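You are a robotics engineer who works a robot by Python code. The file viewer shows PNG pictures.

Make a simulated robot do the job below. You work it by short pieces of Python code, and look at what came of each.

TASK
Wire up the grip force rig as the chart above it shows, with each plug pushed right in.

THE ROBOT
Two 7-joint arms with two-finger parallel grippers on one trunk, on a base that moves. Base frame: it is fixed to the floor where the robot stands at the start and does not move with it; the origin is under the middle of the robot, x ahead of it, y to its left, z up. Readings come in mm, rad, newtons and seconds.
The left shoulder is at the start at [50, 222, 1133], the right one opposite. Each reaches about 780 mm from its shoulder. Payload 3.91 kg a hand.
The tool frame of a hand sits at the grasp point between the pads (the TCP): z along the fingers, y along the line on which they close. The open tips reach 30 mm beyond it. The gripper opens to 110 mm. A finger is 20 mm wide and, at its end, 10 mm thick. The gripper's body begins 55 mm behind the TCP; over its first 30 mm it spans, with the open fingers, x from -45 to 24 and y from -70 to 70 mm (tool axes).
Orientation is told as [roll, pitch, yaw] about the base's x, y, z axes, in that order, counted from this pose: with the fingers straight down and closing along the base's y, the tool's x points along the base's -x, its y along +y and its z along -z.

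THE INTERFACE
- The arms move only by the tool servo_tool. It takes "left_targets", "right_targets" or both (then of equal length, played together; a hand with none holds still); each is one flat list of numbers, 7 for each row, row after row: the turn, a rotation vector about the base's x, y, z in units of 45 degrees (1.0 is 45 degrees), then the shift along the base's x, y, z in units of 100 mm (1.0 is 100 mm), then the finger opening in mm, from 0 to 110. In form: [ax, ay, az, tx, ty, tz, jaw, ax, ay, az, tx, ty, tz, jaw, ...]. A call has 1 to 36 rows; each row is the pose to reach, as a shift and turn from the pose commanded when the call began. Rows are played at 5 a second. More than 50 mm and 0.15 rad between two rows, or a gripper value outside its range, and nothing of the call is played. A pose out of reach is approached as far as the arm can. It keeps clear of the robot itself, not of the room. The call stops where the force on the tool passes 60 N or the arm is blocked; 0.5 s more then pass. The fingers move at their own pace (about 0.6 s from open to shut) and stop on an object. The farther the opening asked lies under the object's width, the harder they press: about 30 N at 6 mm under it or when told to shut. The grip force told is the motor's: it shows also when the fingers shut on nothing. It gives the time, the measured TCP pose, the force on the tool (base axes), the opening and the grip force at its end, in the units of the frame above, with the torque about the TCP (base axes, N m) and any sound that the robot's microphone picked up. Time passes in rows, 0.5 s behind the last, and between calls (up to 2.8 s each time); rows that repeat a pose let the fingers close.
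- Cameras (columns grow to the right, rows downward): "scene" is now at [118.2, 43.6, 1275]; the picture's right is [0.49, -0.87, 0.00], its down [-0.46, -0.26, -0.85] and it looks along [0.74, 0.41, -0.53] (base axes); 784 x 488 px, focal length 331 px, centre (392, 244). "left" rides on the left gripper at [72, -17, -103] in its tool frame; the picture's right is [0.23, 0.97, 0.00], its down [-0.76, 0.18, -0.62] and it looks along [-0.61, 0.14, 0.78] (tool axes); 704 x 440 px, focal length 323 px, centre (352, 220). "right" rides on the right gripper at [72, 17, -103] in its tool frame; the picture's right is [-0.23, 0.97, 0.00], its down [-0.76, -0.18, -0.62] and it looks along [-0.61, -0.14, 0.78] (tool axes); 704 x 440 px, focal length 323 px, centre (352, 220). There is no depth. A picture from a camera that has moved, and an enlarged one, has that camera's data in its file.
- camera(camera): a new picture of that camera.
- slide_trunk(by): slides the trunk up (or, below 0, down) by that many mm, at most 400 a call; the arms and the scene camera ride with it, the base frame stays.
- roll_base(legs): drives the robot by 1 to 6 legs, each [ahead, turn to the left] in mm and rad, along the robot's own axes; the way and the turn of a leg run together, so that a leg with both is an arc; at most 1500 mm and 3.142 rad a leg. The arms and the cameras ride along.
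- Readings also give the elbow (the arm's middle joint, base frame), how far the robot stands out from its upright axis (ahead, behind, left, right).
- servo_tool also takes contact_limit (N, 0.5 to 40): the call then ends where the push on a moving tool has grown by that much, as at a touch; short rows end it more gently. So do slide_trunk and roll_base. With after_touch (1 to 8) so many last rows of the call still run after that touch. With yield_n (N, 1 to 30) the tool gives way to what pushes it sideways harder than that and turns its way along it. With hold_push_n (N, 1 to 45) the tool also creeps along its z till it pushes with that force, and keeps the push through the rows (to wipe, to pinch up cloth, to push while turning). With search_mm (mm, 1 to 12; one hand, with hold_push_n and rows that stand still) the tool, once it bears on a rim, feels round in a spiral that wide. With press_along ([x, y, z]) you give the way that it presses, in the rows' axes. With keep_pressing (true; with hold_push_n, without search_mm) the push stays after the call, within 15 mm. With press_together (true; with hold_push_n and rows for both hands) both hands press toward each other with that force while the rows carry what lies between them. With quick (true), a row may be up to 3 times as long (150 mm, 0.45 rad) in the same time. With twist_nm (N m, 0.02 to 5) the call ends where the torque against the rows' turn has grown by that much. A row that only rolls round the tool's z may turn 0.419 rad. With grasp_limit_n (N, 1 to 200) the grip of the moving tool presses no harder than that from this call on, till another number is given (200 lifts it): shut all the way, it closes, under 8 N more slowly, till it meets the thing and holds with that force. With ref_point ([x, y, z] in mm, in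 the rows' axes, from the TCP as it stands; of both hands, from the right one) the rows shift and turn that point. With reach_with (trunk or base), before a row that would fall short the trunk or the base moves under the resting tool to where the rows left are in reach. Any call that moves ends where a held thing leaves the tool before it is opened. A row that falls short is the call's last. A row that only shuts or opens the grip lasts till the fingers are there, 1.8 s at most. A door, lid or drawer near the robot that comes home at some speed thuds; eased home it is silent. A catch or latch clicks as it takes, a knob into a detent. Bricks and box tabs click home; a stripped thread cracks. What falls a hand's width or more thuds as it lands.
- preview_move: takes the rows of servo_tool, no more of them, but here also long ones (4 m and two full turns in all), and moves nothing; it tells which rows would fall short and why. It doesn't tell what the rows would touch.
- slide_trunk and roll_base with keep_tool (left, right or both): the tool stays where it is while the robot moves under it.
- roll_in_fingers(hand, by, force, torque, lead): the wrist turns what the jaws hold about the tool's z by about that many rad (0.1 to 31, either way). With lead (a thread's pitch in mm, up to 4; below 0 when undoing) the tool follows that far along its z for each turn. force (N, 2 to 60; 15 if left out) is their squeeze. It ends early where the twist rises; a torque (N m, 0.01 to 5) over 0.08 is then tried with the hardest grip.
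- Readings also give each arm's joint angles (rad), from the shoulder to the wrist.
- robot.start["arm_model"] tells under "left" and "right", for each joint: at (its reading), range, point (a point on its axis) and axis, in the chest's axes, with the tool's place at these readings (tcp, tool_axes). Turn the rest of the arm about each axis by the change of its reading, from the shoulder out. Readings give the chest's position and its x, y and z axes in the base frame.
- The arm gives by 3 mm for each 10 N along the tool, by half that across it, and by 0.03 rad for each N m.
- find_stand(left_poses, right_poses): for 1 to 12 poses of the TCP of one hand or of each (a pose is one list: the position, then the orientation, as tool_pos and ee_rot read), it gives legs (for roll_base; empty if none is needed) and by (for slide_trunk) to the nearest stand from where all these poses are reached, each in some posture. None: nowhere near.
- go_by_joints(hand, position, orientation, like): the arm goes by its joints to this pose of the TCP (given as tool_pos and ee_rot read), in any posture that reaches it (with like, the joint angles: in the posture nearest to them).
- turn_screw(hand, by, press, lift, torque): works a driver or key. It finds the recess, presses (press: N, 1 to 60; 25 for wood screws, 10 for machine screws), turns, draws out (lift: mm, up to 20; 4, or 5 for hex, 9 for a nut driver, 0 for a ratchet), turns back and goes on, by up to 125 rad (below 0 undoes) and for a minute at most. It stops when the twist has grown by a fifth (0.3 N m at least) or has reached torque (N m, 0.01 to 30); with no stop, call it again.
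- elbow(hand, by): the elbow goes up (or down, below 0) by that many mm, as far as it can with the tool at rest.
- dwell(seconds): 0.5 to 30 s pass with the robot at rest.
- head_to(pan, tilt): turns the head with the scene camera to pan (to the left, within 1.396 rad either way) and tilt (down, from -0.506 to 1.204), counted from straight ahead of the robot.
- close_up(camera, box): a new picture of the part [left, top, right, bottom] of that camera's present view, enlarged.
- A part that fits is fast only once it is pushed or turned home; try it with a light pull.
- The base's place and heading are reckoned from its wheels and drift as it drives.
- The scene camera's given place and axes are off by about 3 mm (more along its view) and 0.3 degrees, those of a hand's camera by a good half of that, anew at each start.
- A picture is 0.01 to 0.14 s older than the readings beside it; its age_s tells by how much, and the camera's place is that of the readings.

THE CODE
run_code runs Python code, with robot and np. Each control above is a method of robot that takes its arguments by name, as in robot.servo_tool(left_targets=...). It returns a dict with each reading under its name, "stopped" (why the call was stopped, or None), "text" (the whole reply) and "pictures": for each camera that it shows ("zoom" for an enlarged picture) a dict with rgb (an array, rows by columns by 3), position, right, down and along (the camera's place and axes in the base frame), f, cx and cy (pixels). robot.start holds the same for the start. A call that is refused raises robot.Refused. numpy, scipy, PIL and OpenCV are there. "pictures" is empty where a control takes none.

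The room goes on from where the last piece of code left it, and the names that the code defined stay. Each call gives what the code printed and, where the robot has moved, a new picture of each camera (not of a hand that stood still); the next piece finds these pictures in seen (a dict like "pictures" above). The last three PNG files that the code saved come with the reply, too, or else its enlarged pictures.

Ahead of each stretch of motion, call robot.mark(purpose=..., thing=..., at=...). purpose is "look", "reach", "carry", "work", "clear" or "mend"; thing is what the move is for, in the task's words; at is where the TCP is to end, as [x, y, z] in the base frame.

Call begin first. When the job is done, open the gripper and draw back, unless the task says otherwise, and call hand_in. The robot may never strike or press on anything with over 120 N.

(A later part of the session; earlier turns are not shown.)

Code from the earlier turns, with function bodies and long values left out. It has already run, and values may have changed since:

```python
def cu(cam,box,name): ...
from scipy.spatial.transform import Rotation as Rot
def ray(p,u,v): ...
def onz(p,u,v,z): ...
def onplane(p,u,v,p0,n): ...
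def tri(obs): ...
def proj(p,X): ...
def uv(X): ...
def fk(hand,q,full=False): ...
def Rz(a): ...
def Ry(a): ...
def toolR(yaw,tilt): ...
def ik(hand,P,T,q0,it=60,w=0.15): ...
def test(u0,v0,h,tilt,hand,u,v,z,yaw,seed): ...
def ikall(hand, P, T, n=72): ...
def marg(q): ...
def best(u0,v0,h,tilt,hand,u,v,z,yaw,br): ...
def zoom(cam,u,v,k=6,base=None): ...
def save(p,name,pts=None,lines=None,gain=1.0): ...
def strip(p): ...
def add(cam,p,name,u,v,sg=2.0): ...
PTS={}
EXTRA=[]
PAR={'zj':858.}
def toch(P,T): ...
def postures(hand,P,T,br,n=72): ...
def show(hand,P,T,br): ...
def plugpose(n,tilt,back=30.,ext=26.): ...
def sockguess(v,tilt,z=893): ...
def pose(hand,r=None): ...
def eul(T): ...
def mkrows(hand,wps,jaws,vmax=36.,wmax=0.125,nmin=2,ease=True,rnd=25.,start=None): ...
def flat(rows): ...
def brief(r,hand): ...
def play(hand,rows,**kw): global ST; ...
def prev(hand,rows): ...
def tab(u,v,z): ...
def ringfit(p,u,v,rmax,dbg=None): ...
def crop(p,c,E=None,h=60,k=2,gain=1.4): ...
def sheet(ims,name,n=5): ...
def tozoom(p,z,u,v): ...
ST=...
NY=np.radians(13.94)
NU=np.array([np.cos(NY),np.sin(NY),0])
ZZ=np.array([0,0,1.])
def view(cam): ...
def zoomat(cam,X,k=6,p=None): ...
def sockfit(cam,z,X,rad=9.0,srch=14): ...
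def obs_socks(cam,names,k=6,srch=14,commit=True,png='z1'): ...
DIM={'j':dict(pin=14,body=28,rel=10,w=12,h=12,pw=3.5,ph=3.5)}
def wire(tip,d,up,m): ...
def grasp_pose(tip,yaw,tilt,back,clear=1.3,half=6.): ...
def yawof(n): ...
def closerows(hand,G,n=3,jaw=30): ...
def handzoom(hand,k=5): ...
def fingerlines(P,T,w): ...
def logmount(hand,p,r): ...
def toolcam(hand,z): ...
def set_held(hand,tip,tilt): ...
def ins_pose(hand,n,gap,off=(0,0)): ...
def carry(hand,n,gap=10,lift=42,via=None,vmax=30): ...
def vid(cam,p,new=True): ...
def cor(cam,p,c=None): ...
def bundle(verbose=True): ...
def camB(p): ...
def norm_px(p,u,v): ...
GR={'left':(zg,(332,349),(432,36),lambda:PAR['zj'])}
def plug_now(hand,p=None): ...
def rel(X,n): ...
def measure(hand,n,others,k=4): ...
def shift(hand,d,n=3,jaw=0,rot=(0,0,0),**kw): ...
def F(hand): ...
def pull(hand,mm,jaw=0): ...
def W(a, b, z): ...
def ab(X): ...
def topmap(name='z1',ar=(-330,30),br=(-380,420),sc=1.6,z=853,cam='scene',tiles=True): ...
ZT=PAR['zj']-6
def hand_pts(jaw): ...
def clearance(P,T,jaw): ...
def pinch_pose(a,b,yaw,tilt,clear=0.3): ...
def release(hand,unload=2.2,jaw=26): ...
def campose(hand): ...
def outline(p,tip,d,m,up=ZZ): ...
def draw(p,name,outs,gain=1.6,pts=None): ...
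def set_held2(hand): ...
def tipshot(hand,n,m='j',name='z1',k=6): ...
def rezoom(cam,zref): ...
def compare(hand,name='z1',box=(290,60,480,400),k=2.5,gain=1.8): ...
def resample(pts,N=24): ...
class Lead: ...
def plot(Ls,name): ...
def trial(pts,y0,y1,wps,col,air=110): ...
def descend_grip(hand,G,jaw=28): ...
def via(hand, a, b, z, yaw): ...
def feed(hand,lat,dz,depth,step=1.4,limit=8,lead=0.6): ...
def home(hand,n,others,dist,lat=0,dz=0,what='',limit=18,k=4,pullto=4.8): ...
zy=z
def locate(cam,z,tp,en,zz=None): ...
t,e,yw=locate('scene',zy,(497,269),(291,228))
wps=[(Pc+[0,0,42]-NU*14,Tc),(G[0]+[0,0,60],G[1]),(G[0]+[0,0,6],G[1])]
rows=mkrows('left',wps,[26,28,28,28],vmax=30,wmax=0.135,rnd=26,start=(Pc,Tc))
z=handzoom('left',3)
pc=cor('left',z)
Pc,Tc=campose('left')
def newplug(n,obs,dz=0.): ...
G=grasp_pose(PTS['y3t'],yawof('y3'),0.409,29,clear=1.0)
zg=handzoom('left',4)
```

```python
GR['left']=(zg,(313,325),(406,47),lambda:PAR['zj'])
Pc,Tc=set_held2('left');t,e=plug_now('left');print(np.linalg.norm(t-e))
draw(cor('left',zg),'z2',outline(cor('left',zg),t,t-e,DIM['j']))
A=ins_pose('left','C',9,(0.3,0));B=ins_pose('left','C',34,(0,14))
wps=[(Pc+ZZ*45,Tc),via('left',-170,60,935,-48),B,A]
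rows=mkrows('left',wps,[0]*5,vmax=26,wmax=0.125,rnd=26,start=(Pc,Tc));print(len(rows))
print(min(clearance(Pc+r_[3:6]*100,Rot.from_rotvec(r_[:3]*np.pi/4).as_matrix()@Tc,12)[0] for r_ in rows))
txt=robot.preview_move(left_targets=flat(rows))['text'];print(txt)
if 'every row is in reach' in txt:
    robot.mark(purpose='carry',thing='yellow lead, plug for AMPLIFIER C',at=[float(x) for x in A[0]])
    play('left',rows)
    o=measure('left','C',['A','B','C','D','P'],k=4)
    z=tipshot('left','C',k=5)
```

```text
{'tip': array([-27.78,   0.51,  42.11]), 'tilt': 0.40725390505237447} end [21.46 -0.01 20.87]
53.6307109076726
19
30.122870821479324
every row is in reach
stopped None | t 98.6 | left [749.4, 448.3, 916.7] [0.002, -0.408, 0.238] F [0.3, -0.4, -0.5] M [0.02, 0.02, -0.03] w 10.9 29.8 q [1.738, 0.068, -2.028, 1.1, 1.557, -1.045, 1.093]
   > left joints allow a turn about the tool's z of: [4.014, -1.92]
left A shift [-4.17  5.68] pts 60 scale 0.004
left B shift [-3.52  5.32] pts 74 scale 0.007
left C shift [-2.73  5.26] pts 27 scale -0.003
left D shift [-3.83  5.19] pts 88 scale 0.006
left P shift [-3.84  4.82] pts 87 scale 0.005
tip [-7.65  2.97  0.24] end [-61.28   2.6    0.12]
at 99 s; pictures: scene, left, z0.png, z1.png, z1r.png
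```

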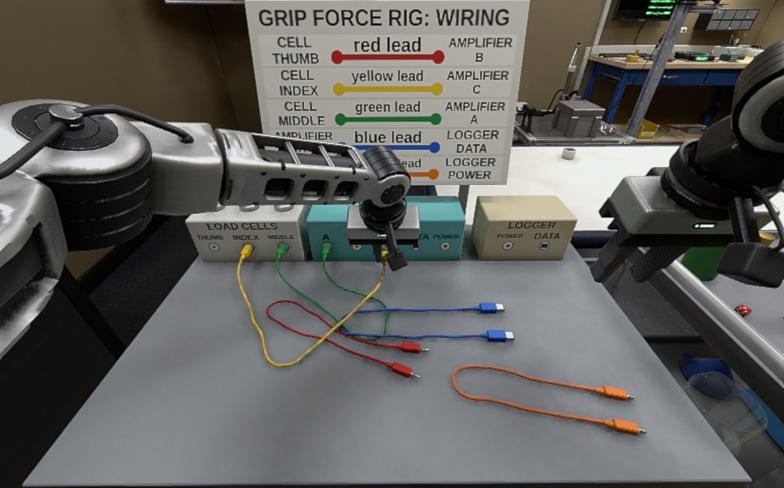

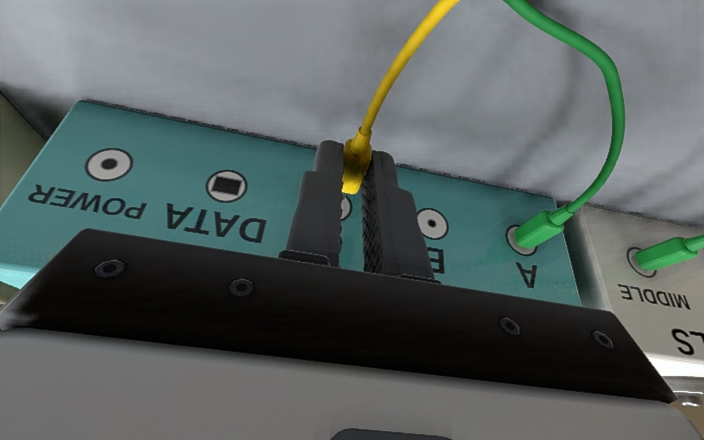

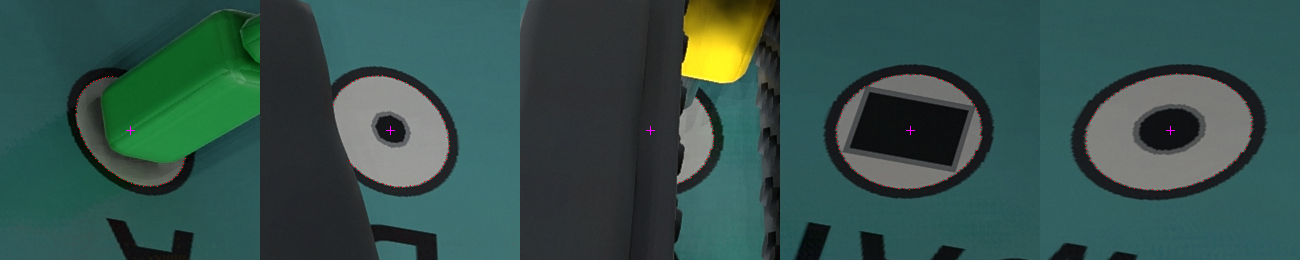

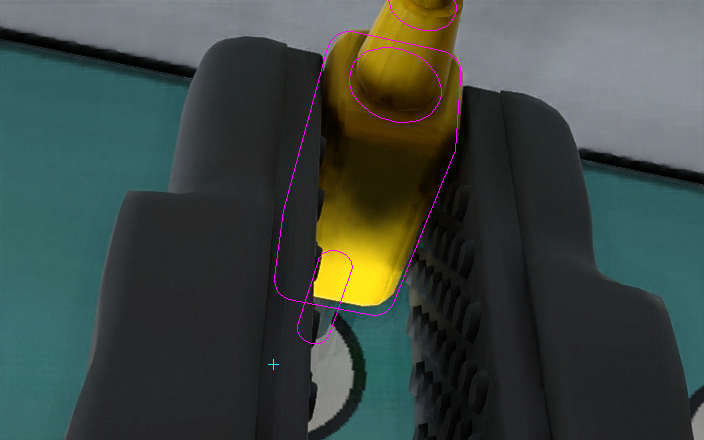

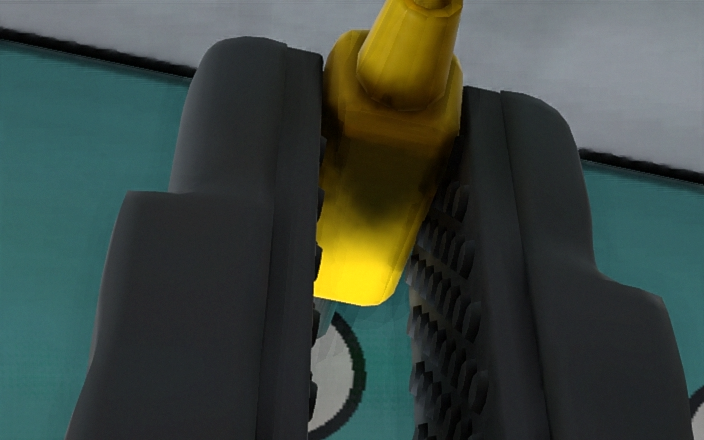

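```python
GR['left']=(zg,(314,320),(406,47),lambda:PAR['zj'])
robot.mark(purpose='carry',thing='yellow lead, plug into AMPLIFIER C',at=[float(x) for x in ins_pose('left','C',-14)[0]])
shift('left',[5.5,-2.6,-0.3],n=3,contact_limit=4)
o=measure('left','C',['A','B','D','P'],k=4)
z=tipshot('left','C',k=5)
```

```text
stopped None | t 99.8 | left [757.3, 444.8, 917.3] [0.002, -0.408, 0.238] F [0.1, 0.0, 0.4] M [-0.01, 0.02, 0.02] w 10.9 29.8 q [1.724, 0.045, -2.019, 1.052, 1.564, -1.049, 1.066]
   > left joints allow a turn about the tool's z of: [4.014, -1.92]
left A shift [10.05  5.87] pts 60 scale 0.01
left B shift [8.37 6.19] pts 89 scale 0.016
left D shift [3.98 7.43] pts 88 scale 0.011
left P shift [1.04 8.08] pts 88 scale 0.012
tip [-4.05 -1.26 -0.26] end [-56.35  -1.49  -0.26]
at 100 s; pictures: scene, left, z0.png, z1.png, z1r.png
```

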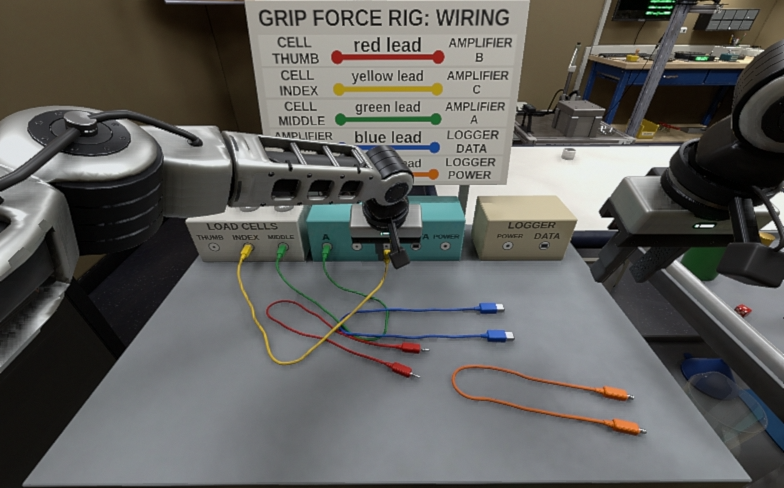

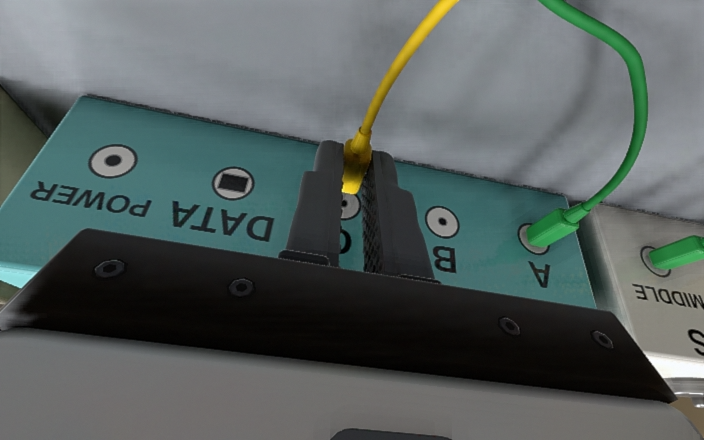

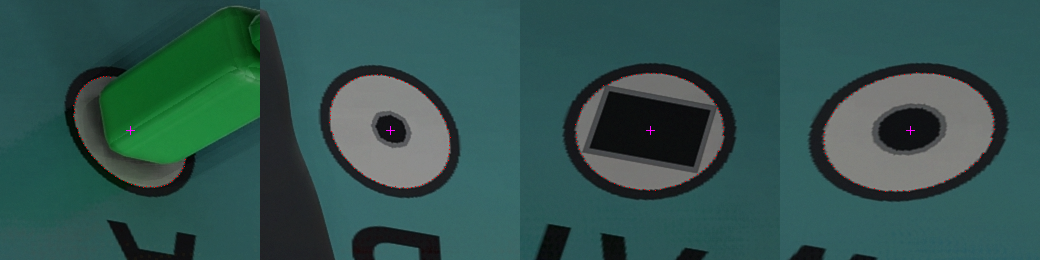

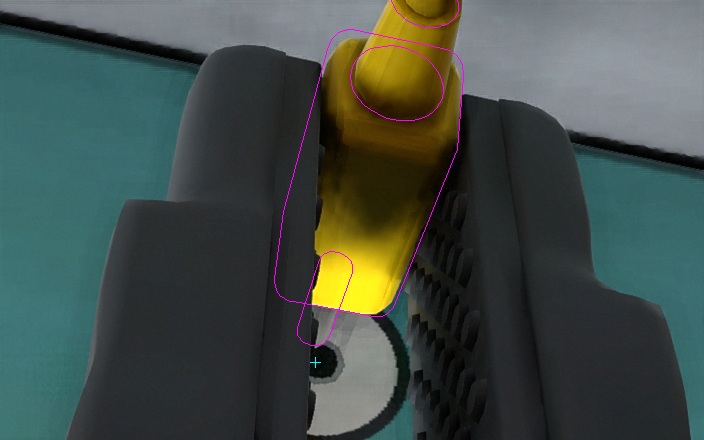

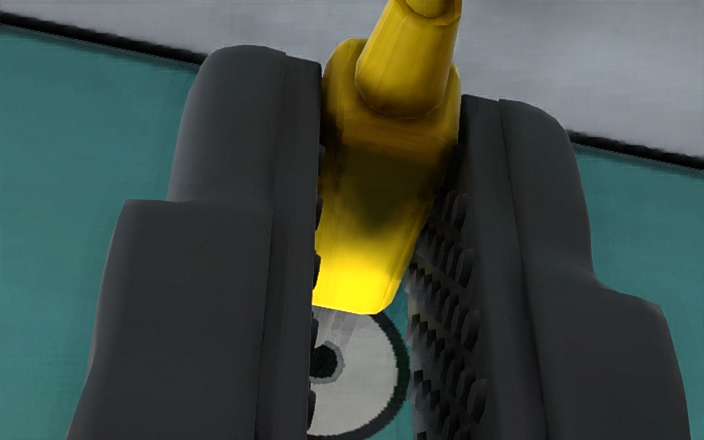

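```python
shift('left',[2.2,1.5,0],n=2,contact_limit=4)
o=measure('left','C',['A','B','D','P'],k=4)
if abs(o[1]-0.4)<0.8 and abs(o[2]+0.2)<0.8:
    robot.mark(purpose='work',thing='push yellow plug into AMPLIFIER C',at=[float(x) for x in ins_pose('left','C',-14)[0]])
    feed('left',0.4-o[1],-0.2-o[2],8-o[0])
    o=measure('left','C',['A','B','D','P'],k=4)
z=tipshot('left','C',k=5)
```

```text
stopped None | t 100.5 | left [758.6, 447.0, 917.6] [0.0, -0.408, 0.238] F [-1.1, -0.1, -0.1] M [0.03, 0.03, -0.02] w 10.9 30.0 q [1.719, 0.045, -2.016, 1.037, 1.567, -1.051, 1.052]
   > left joints allow a turn about the tool's z of: [4.014, -1.92]
left A shift [-4.24 -8.71] pts 61 scale -0.004
left B shift [-2.78 -8.97] pts 85 scale 0.003
left D shift [ 0.83 -8.96] pts 85 scale -0.002
left P shift [ 3.18 -9.01] pts 84 scale -0.002
tip [-1.05  0.61 -0.  ] end [-53.37   0.32  -0.09]
stopped None | t 102.4 | left [763.7, 448.1, 916.7] [0.002, -0.405, 0.24] F [-3.3, 0.1, 0.0] M [0.02, 0.11, 0.04] w 10.9 29.9 q [1.703, 0.028, -2.007, 0.983, 1.576, -1.058, 1.014]
   > left joints allow a turn about the tool's z of: [4.014, -1.92]
F [-3.18  0.89  0.  ]
left A shift [ 5.42 -1.58] pts 61 scale 0.001
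left B shift [ 6.47 -1.86] pts 87 scale 0.006
left D shift [ 9.39 -2.26] pts 87 scale 0.001
left P shift [10.93 -2.63] pts 85 scale 0.0
tip [ 5.09  0.49 -1.2 ] end [-47.24   0.18  -1.09]
at 102 s; pictures: scene, left, z0.png, z1.png, z1r.png
```

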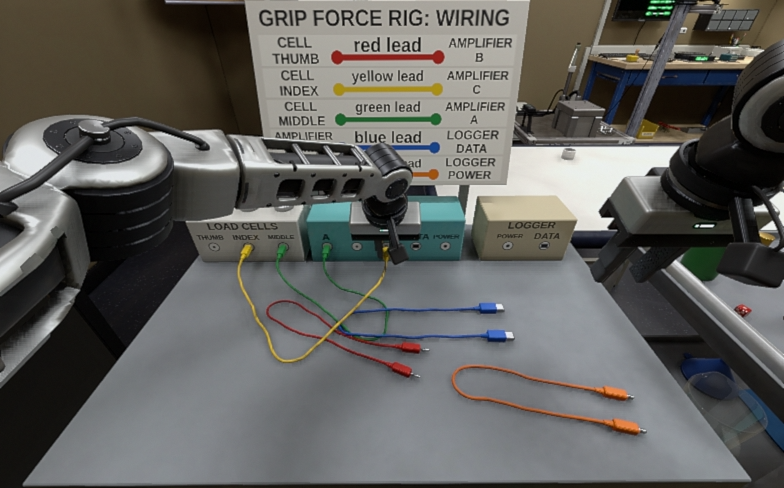

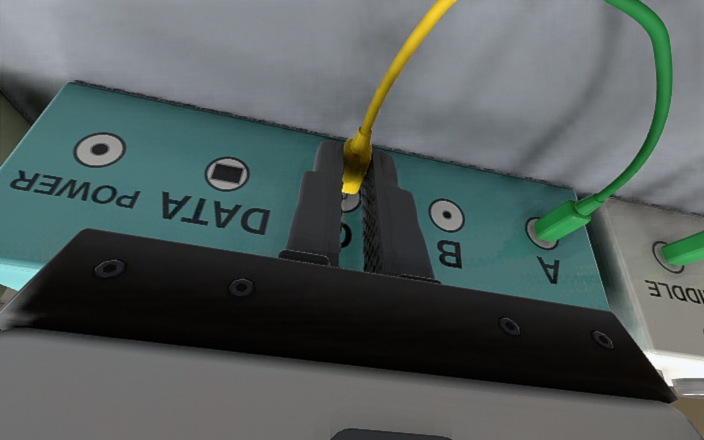

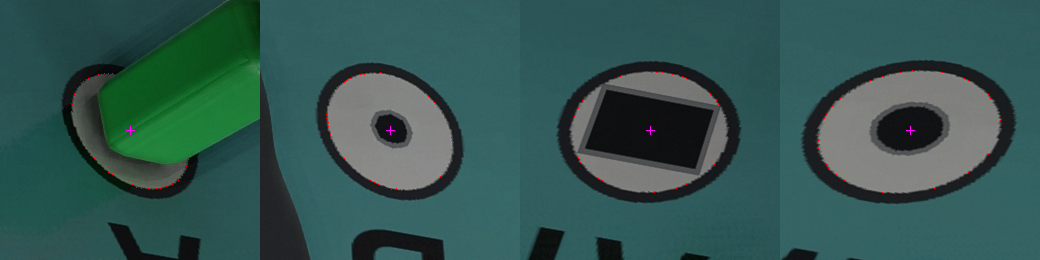

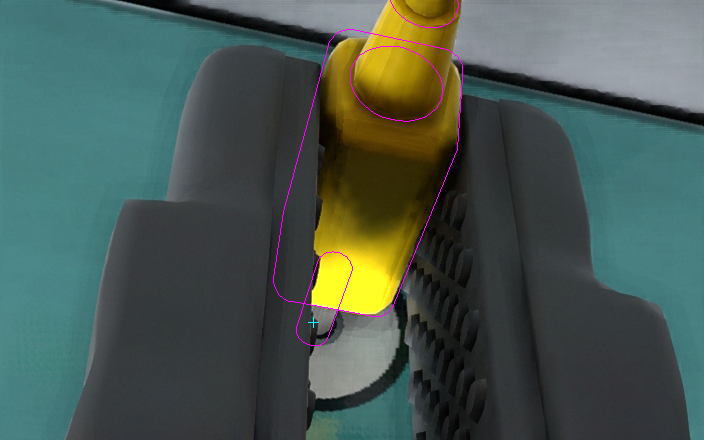

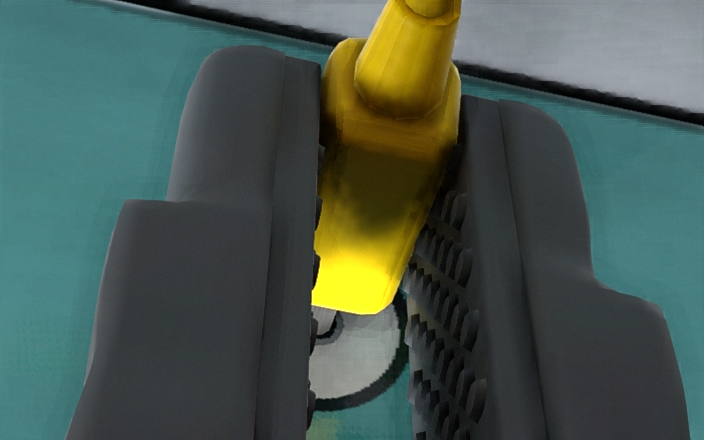

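```python
o=home('left','C',['A','B','D','P'],12,0,0,'yellow plug in AMPLIFIER C')
topmap('z1',ar=(-385,20),br=(-420,420),sc=1.7)
zr_=zoom('scene',400,356,6);save(zr_,'z2',gain=1.3)
```

```text
stopped None | t 104.3 | left [773.4, 452.2, 916.7] [0.004, -0.398, 0.242] F [-9.4, 0.6, 1.6] M [0.01, 0.23, 0.11] w 10.9 30.0 q [1.684, -0.009, -2.012, 0.887, 1.616, -1.059, 0.949]
   > left joints allow a turn about the tool's z of: [3.84, -2.094]
   > heard: snap
F [-8.98  2.85  1.6 ]
left A shift [ 0.64 -0.88] pts 60 scale -0.0
left B shift [ 1.47 -0.36] pts 89 scale 0.007
left D shift [2.31 0.82] pts 86 scale 0.004
left P shift [2.03 1.28] pts 83 scale 0.004
tip [14.62  0.47 -1.22] end [-37.69   0.11  -0.69]
stopped None | t 105.4 | left [773.0, 452.3, 916.3] [0.0, -0.409, 0.239] F [2.5, -0.7, -0.7] M [-0.03, -0.06, -0.02] w 10.9 30.2 q [1.691, 0.005, -2.018, 0.922, 1.599, -1.042, 0.976]
   > left joints allow a turn about the tool's z of: [3.84, -1.92]
F [ 2.66 -0.49 -0.53]
left A shift [0.59 1.89] pts 58 scale 0.006
left B shift [-0.88  0.75] pts 90 scale 0.014
left D shift [-5.31 -1.73] pts 86 scale 0.01
left P shift [-8.44 -3.31] pts 83 scale 0.01
tip [14.67  0.42 -1.11] end [-37.65   0.18  -1.23]
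at 105 s; pictures: scene, left, z0.png, z1.png, z2.png
```

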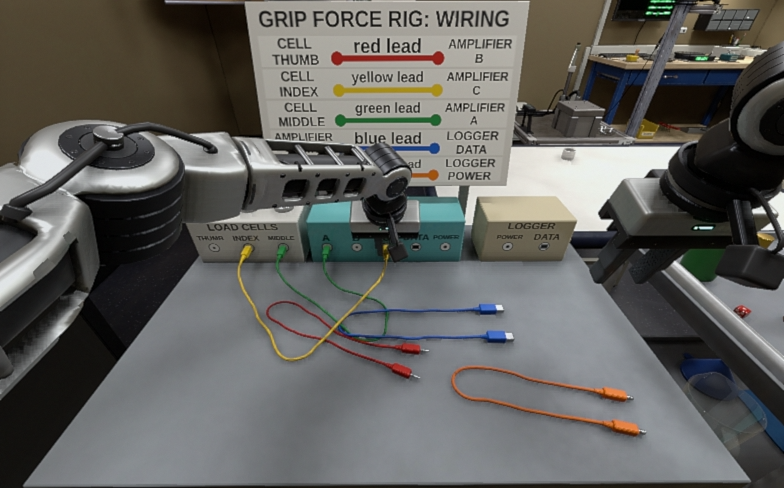

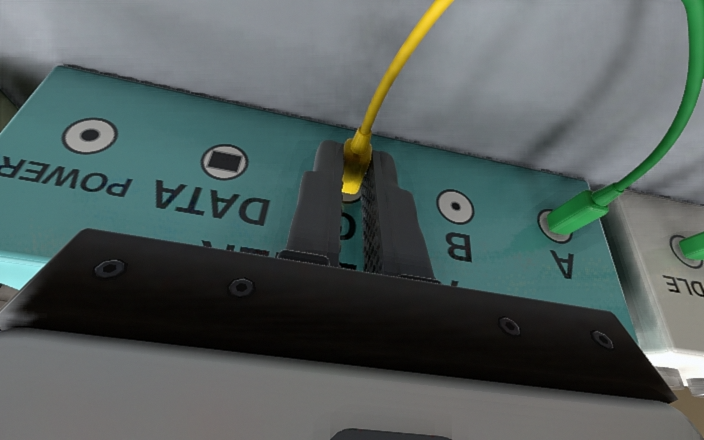

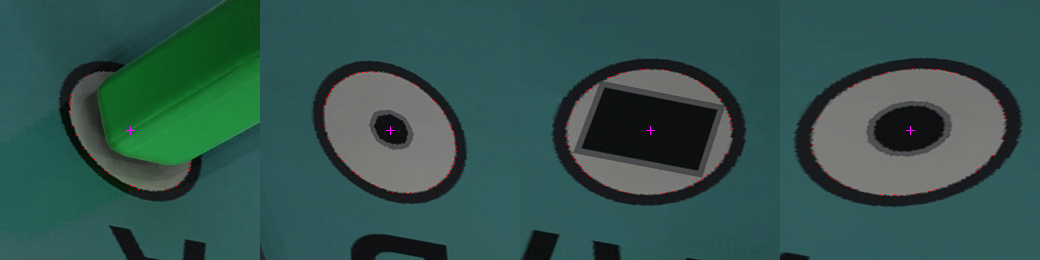

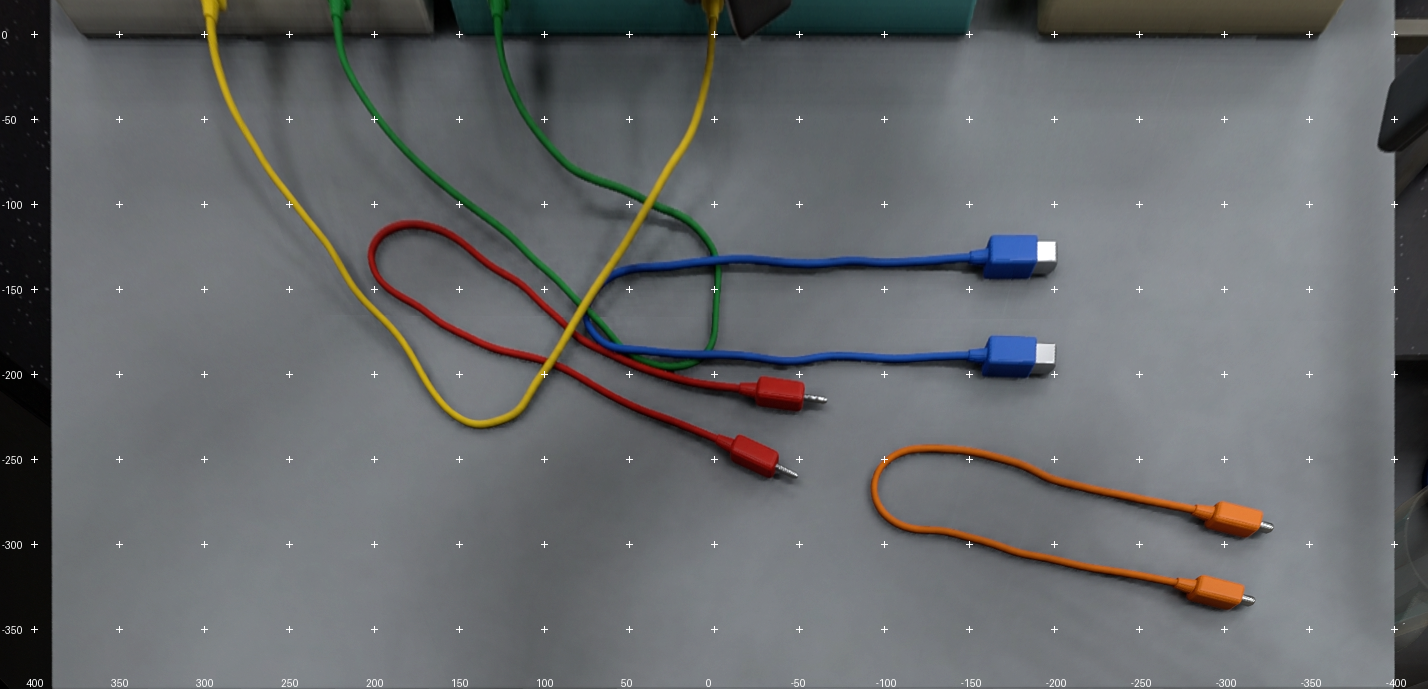

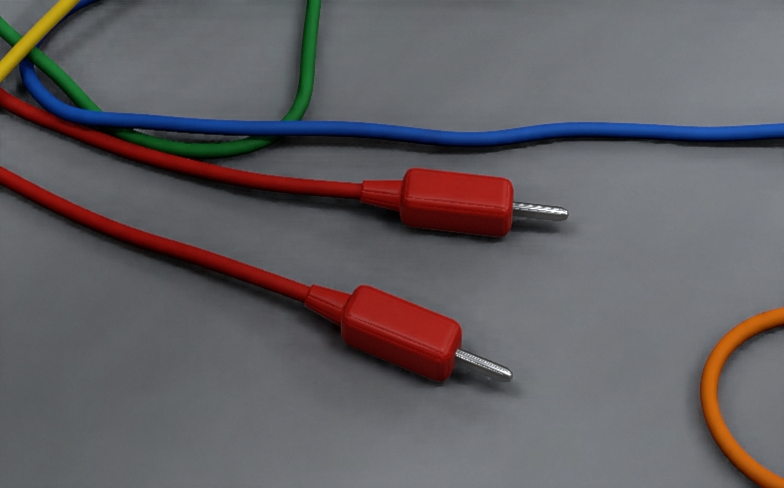

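```python
pull('left',1.0)
o=measure('left','C',['A','B','D','P'],k=4)
t,e,yw=locate('scene',zr_,(567,214),(362,191));t1,e1,yw1=locate('scene',zr_,(512,376),(308,293))
G=grasp_pose(t,yw,0.3,29,clear=1.0)
print('margins',marg(postures('left',*G,-1)).max())
Pc,Tc=campose('left')
wps=[(Pc+[0,0,44]-NU*14,Tc),(G[0]+[0,0,66],G[1]),(G[0]+[0,0,14],G[1])]
rows=mkrows('left',wps,[25,21,21,21],vmax=30,wmax=0.135,rnd=24,start=(Pc,Tc));print(len(rows))
txt=robot.preview_move(left_targets=flat(rows))['text'];print(txt)
if 'every row is in reach' in txt and o[0]>13.8:
    robot.mark(purpose='clear',thing='yellow plug in AMPLIFIER C',at=[float(x) for x in Pc])
    release('left',1.8,jaw=25)
    robot.mark(purpose='reach',thing='red lead, first plug',at=[float(x) for x in G[0]])
    play('left',rows)
    z=handzoom('left',2.5);pc=cor('left',z);draw(pc,'z1',outline(pc,t,t-e,DIM['j'])+outline(pc,t1,t1-e1,DIM['j']),gain=1.3)
    Pc,Tc=campose('left');print(Pc-G[0],np.round(eul(Tc),4).tolist(),np.round(eul(G[1]),4).tolist())
```

```text
stopped None | t 106.5 | left [772.9, 452.3, 916.2] [0.0, -0.414, 0.238] F [4.8, 0.0, -0.4] M [-0.01, -0.09, -0.03] w 10.9 30.3 q [1.693, 0.007, -2.019, 0.927, 1.595, -1.04, 0.981]
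   > left joints allow a turn about the tool's z of: [3.84, -1.92]
F [ 4.98 -1.11 -0.36]
left A shift [-4.66 -6.2 ] pts 60 scale 0.004
left B shift [-5.68 -6.65] pts 86 scale 0.01
left D shift [-9.43 -7.77] pts 85 scale 0.007
left P shift [-12.39  -8.62] pts 81 scale 0.007
tip [14.69  0.42 -1.08] end [-37.64   0.19  -1.47]
tip [-217.5   -65.61  856.08] len 51.4 yaw -98.0
tip [-261.67  -48.69  856.08] len 52.2 yaw -115.1
margins 0.7414218660845289
18
every row is in reach
stopped None | t 107.2 | left [772.4, 450.8, 915.7] [0.0, -0.405, 0.24] F [-0.7, 0.7, 0.0] M [0.01, 0.01, 0.0] w 25.0 0.0 q [1.689, 0.005, -2.014, 0.92, 1.602, -1.047, 0.97]
   > left joints allow a turn about the tool's z of: [3.84, -1.92]
stopped None | t 111.2 | left [598.0, 378.8, 897.6] [0.0, -0.299, -1.461] F [0.5, -0.7, -0.3] M [-0.01, 0.0, 0.01] w 21.9 0.0 q [1.644, 0.316, -1.848, 1.592, 1.784, -1.047, -0.499]
   > left joints allow a turn about the tool's z of: [2.443, -4.014]
[-1.3  -1.33 12.98] [0.0022, -0.3002, -1.4628] [0.0, -0.3, -1.467]
at 111 s; pictures: scene, left, z0.png, z1.png
```

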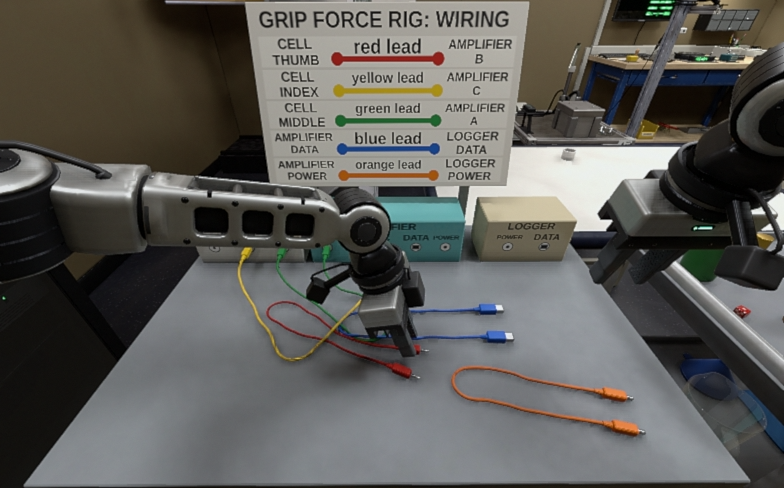

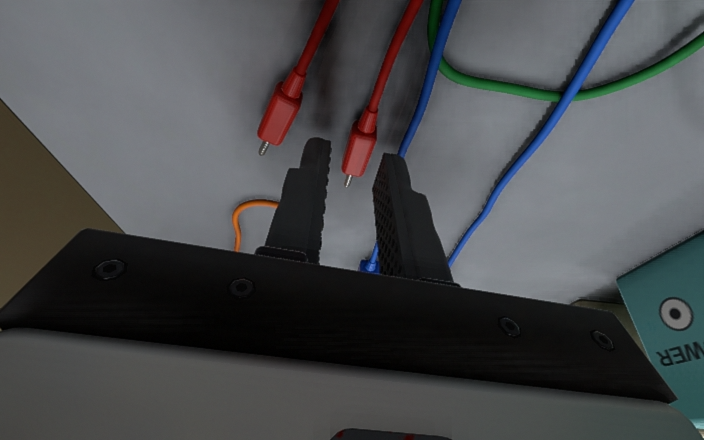

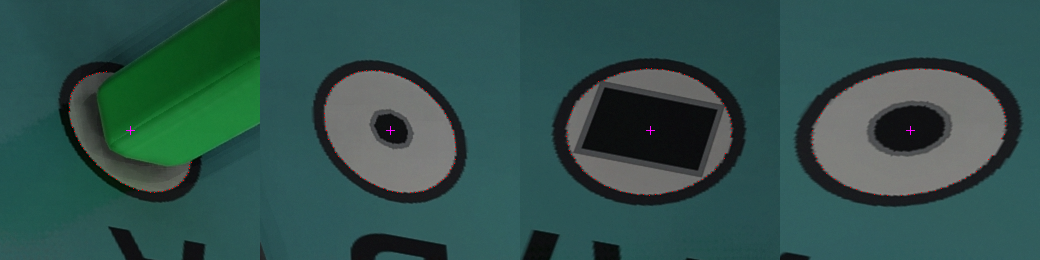

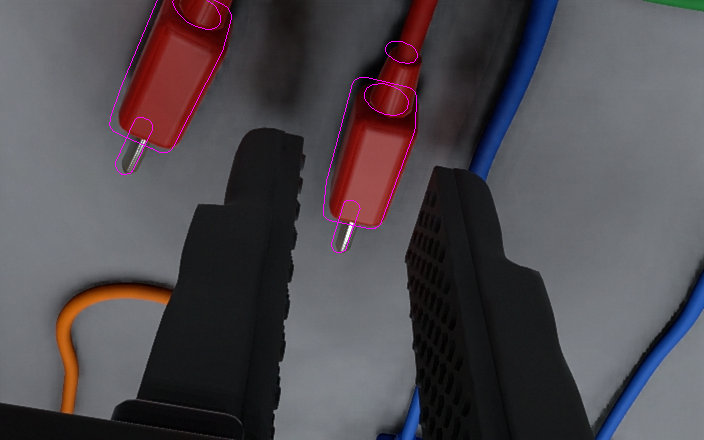

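```python
add('scene',zr_,'r4t',512,376,2.5);add('left',z,'r4t',128,171,2.5);PTS['r4t']=t1.copy();EXTRA.append(lambda P,K:(P['r4t'][2]-K['zj'])/0.3)
newplug('r3',[('scene',zr_,(567,214),(362,191)),('left',z,(342,250),(405,55))])
G=grasp_pose(PTS['r3t'],yawof('r3'),0.3,29,clear=1.0)
pc=cor('left',z)
for u,v in((545,0),(510,95),(482,160)): print(G[1].T@(onz(pc,u,v,ZT+4)-G[0]))
pcs=cor('scene',zr_)
for u,v in((400,133),(460,138),(520,135)): print(G[1].T@(onz(pcs,u,v,ZT+3)-G[0]))
```

```text
r3 [-217.29  -65.66  856.01] 51.4 -97.8
[35.66 18.59 18.27]
[18.03 20.1  23.73]
[ 3.1  20.63 28.35]
[15.13 21.06 25.67]
[ 0.19 21.5  30.29]
[-14.53  24.49  34.84]
at 111 s; pictures: none, as the robot has not moved
```

```python
G2=(G[0]-G[1][:,1]*0.6,G[1])
Pc,Tc=campose('left');d=(G2[0]-Pc)/100;print(d*100)
rows=[[0,0,0,d[0],d[1],d[2]*k,18.5] for k in(0.15,0.4,0.62,0.8,0.92,1)]
play('left',rows,contact_limit=4)
if not ST['stopped'] and abs(F('left')[2])<2: play('left',[[0,0,0,0,0,0,0]])
zg=handzoom('left',4);save(zg,'z1',gain=1.6)
zo=zoomat('left',PTS['r4t'],3);save(zo,'z2',gain=1.4)
```

```text
[  1.44   1.37 -13.15]
stopped None | t 112.6 | left [599.9, 379.7, 884.4] [0.0, -0.299, -1.461] F [0.3, 0.2, 0.0] M [-0.01, -0.03, 0.0] w 19.0 0.1 q [1.62, 0.309, -1.855, 1.573, 1.768, -1.035, -0.51]
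   > left joints allow a turn about the tool's z of: [2.443, -4.014]
stopped None | t 113.1 | left [599.9, 379.6, 884.3] [0.0, -0.299, -1.462] F [1.0, 0.4, 0.8] M [0.01, 0.02, 0.0] w 10.9 29.9 q [1.62, 0.309, -1.857, 1.573, 1.768, -1.035, -0.51]
   > left joints allow a turn about the tool's z of: [2.443, -4.014]
at 113 s; pictures: scene, left, z1.png, z2.png
```

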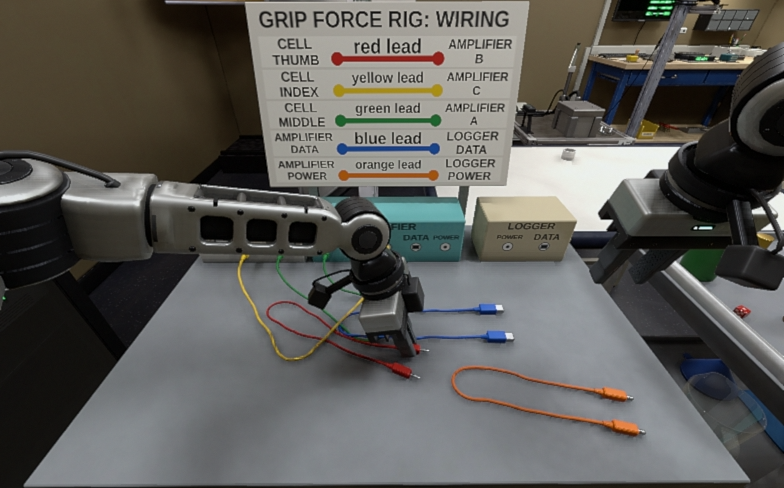

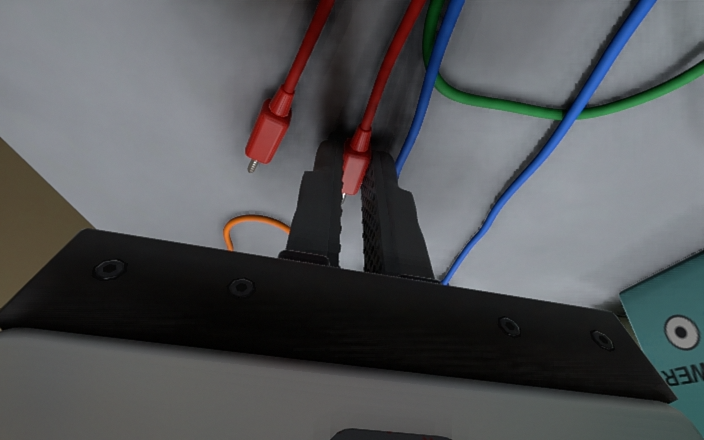

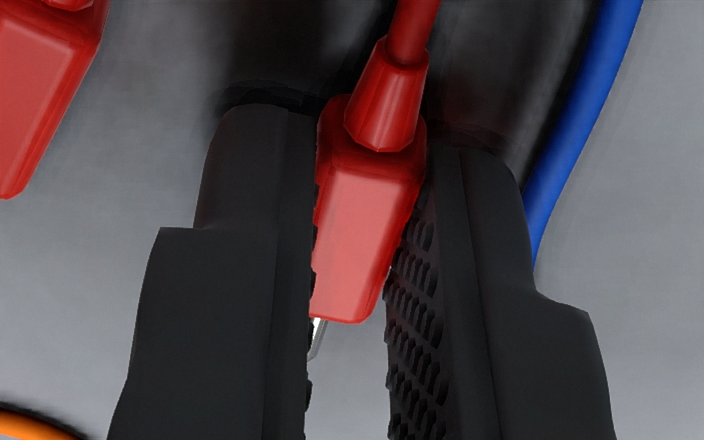

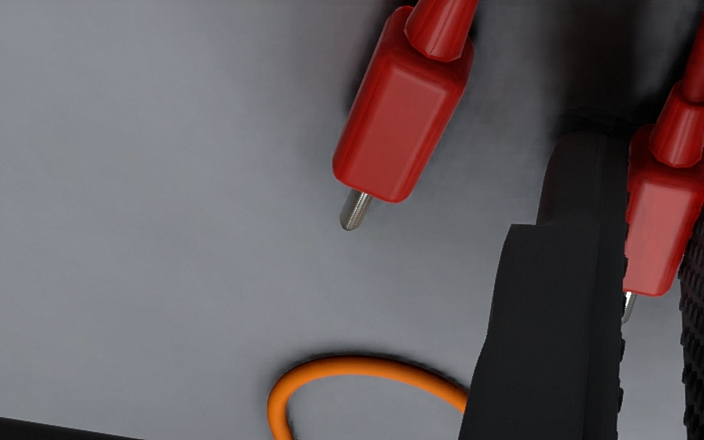

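```python
add('left',zo,'r4t',348,228,3);bundle(False)
GR['left']=(zg,(307,355),(403,52),lambda:PAR['zj'])
Pc,Tc=set_held2('left');t,e=plug_now('left');print(np.linalg.norm(t-e))
A=ins_pose('left','TH',9,(0.3,-0.4))
wps=[(Pc+ZZ*45,Tc),via('left',-215,10,965,-70),via('left',-190,170,985,-28)]
rows=mkrows('left',wps,[0]*4,vmax=26,wmax=0.125,rnd=40,start=(Pc,Tc));print(len(rows))
txt=robot.preview_move(left_targets=flat(rows))['text'];print(txt)
if 'every row is in reach' in txt:
    robot.mark(purpose='carry',thing='red lead, plug for CELL THUMB',at=[float(x) for x in A[0]])
    play('left',rows)
    save(zoom('scene',330,320,2.6),'z1',gain=1.3)
```

```text
{'tip': array([-26.68,   0.33,  37.94]), 'tilt': 0.300743618967672} end [22.13  0.13 22.8 ]
51.106268544865316
14
every row is in reach
stopped None | t 116.4 | left [565.4, 578.1, 1014.3] [0.0, -0.295, -0.252] F [-0.4, 0.3, 0.1] M [-0.02, 0.01, 0.0] w 10.9 30.1 q [2.058, 0.89, -1.955, 1.965, 1.698, -1.208, 0.548]
   > left joints allow a turn about the tool's z of: [3.491, -2.443]
at 116 s; pictures: scene, left, z1.png
```

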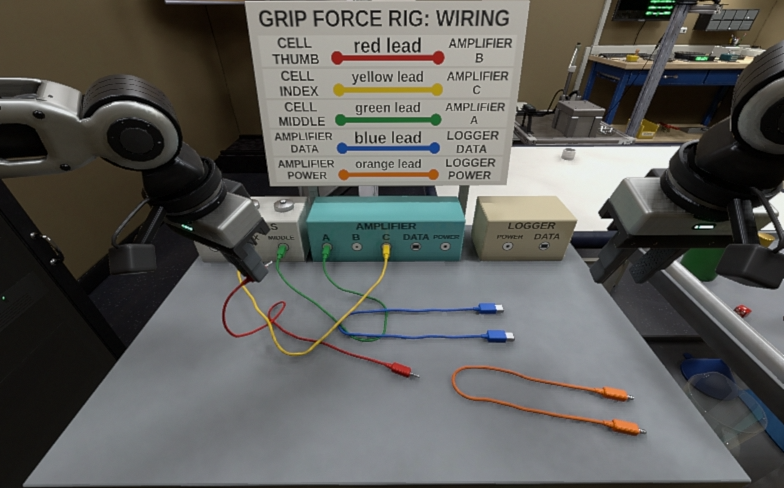

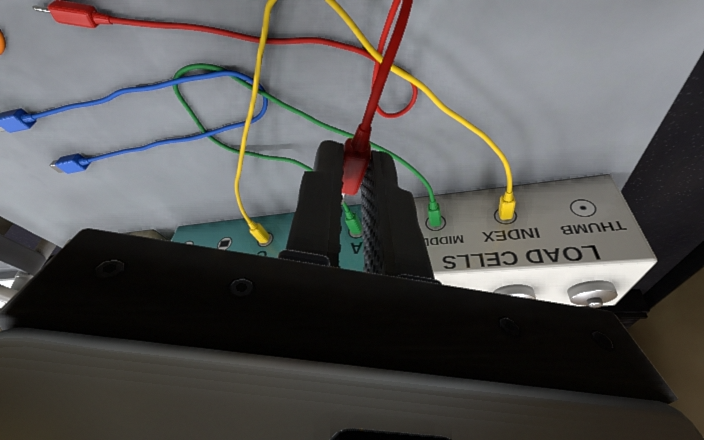

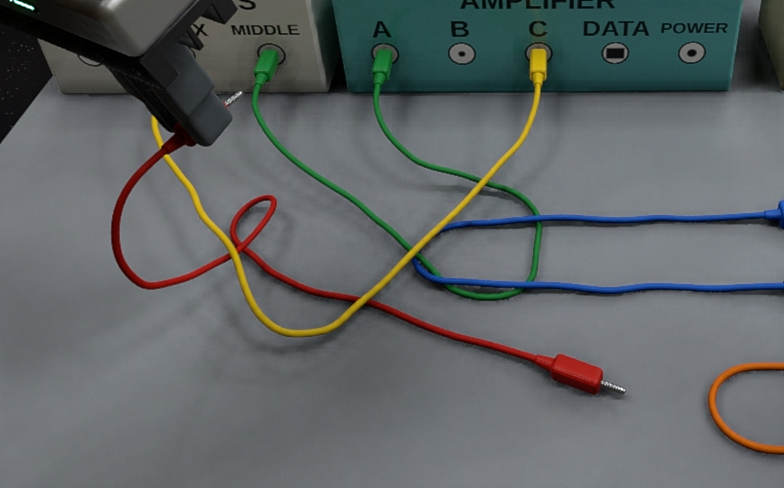

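```python
obs_socks('left',['TH','IN','MI'],k=6,srch=18,png='z0');bundle(False)
Pc,Tc=campose('left')
A=ins_pose('left','TH',9,(0.3,-0.4));B=ins_pose('left','TH',42,(0,10))
wps=[via('left',-150,300,965,-6),B,A]
rows=mkrows('left',wps,[0]*4,vmax=24,wmax=0.1,rnd=40,start=(Pc,Tc));print(len(rows))
print(min(clearance(Pc+r_[3:6]*100,Rot.from_rotvec(r_[:3]*np.pi/4).as_matrix()@Tc,12)[0] for r_ in rows))
txt=robot.preview_move(left_targets=flat(rows))['text'];print(txt)
if 'every row is in reach' in txt:
    play('left',rows)
    o=measure('left','TH',['TH','IN','MI'],k=4)
    z=tipshot('left','TH',k=5)
```

```text
left TH shift [1.24 6.19] pts 90 scale 0.015
left IN shift [-0.72  5.42] pts 63 scale 0.011
left MI shift [-2.41  4.68] pts 69 scale 0.011
14
27.249311254240094
every row is in reach
stopped None | t 120.2 | left [675.1, 776.0, 915.7] [0.005, -0.298, 0.247] F [0.0, 0.3, -0.2] M [0.0, -0.02, 0.02] w 10.9 29.9 q [1.724, 0.768, -1.993, 1.127, 1.703, -1.056, 0.354]
   > left joints allow a turn about the tool's z of: [3.316, -2.618]
left TH shift [-2.94 -0.49] pts 29 scale -0.007
left IN shift [1.31 0.93] pts 59 scale -0.001
left MI shift [7.23 3.09] pts 58 scale -0.007
tip [-6.33  2.27 -2.75] end [-57.47   1.98  -2.74]
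at 120 s; pictures: scene, left, z0.png, z1.png, z1r.png
```

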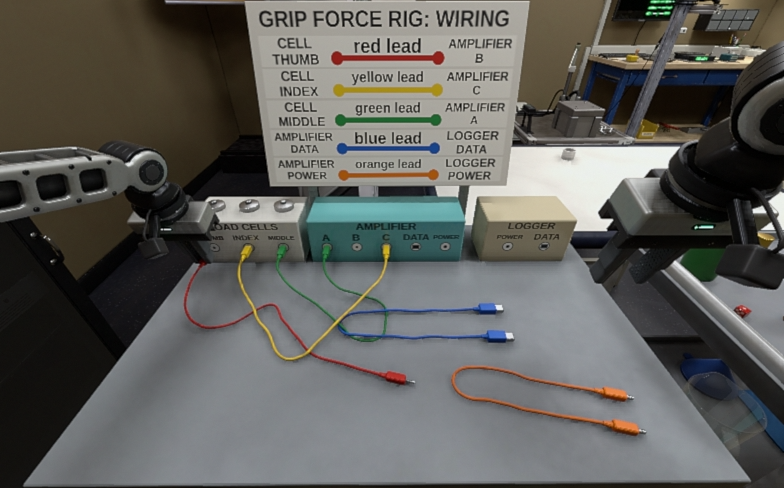

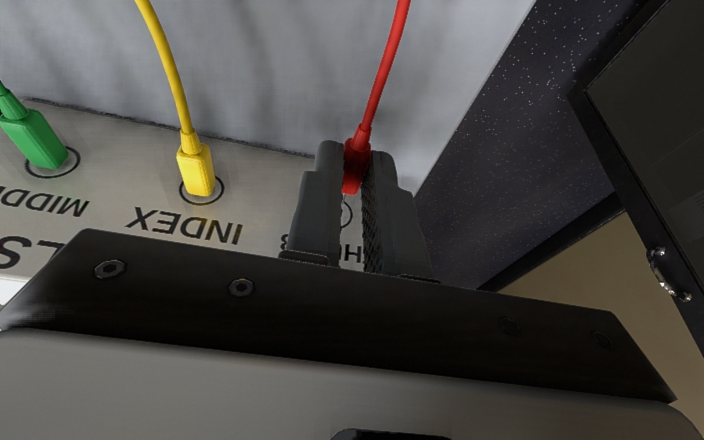

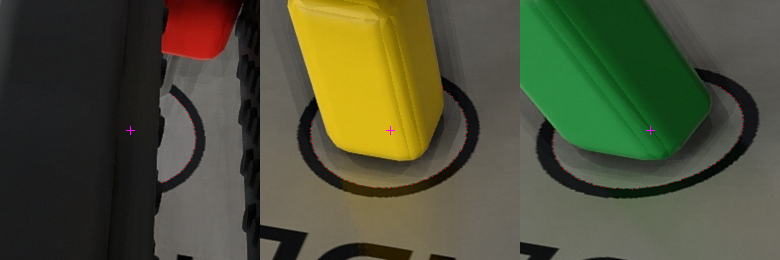

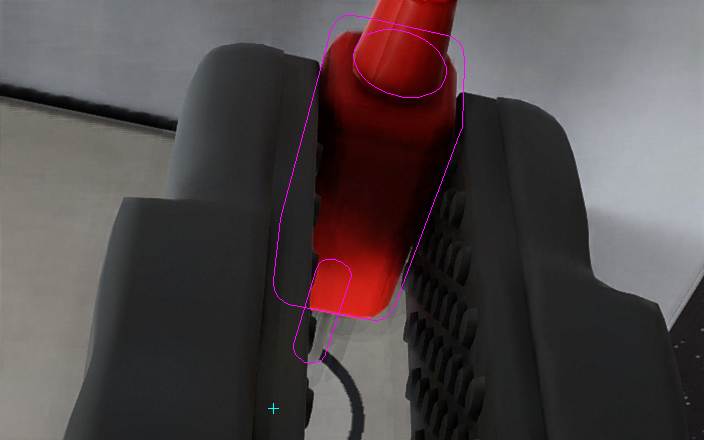

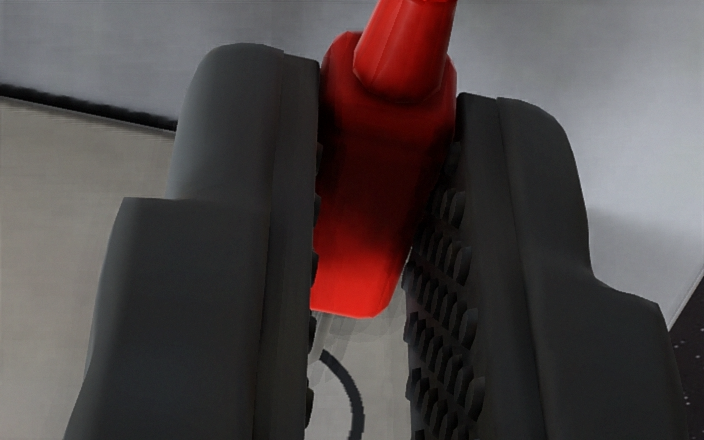

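```python
robot.mark(purpose='carry',thing='red lead, plug into CELL THUMB',at=[float(x) for x in ins_pose('left','TH',-14)[0]])
shift('left',[3.6,-1.6,2.1],n=3,contact_limit=4)
o=measure('left','TH',['TH','IN','MI'],k=4)
z=tipshot('left','TH',k=5)
```

```text
stopped None | t 121.2 | left [677.9, 777.0, 919.3] [0.003, -0.296, 0.247] F [-0.5, 0.7, -0.1] M [0.02, 0.01, -0.02] w 10.9 30.0 q [1.723, 0.756, -1.986, 1.107, 1.709, -1.065, 0.346]
   > left joints allow a turn about the tool's z of: [3.316, -2.618]
left TH shift [ 3.24 -3.57] pts 35 scale -0.005
left IN shift [ 1.51 -4.1 ] pts 61 scale 0.007
left MI shift [ 0.88 -4.36] pts 58 scale 0.004
tip [-3.74  1.33  0.53] end [-54.88   0.93   0.61]
at 121 s; pictures: scene, left, z0.png, z1.png, z1r.png
```

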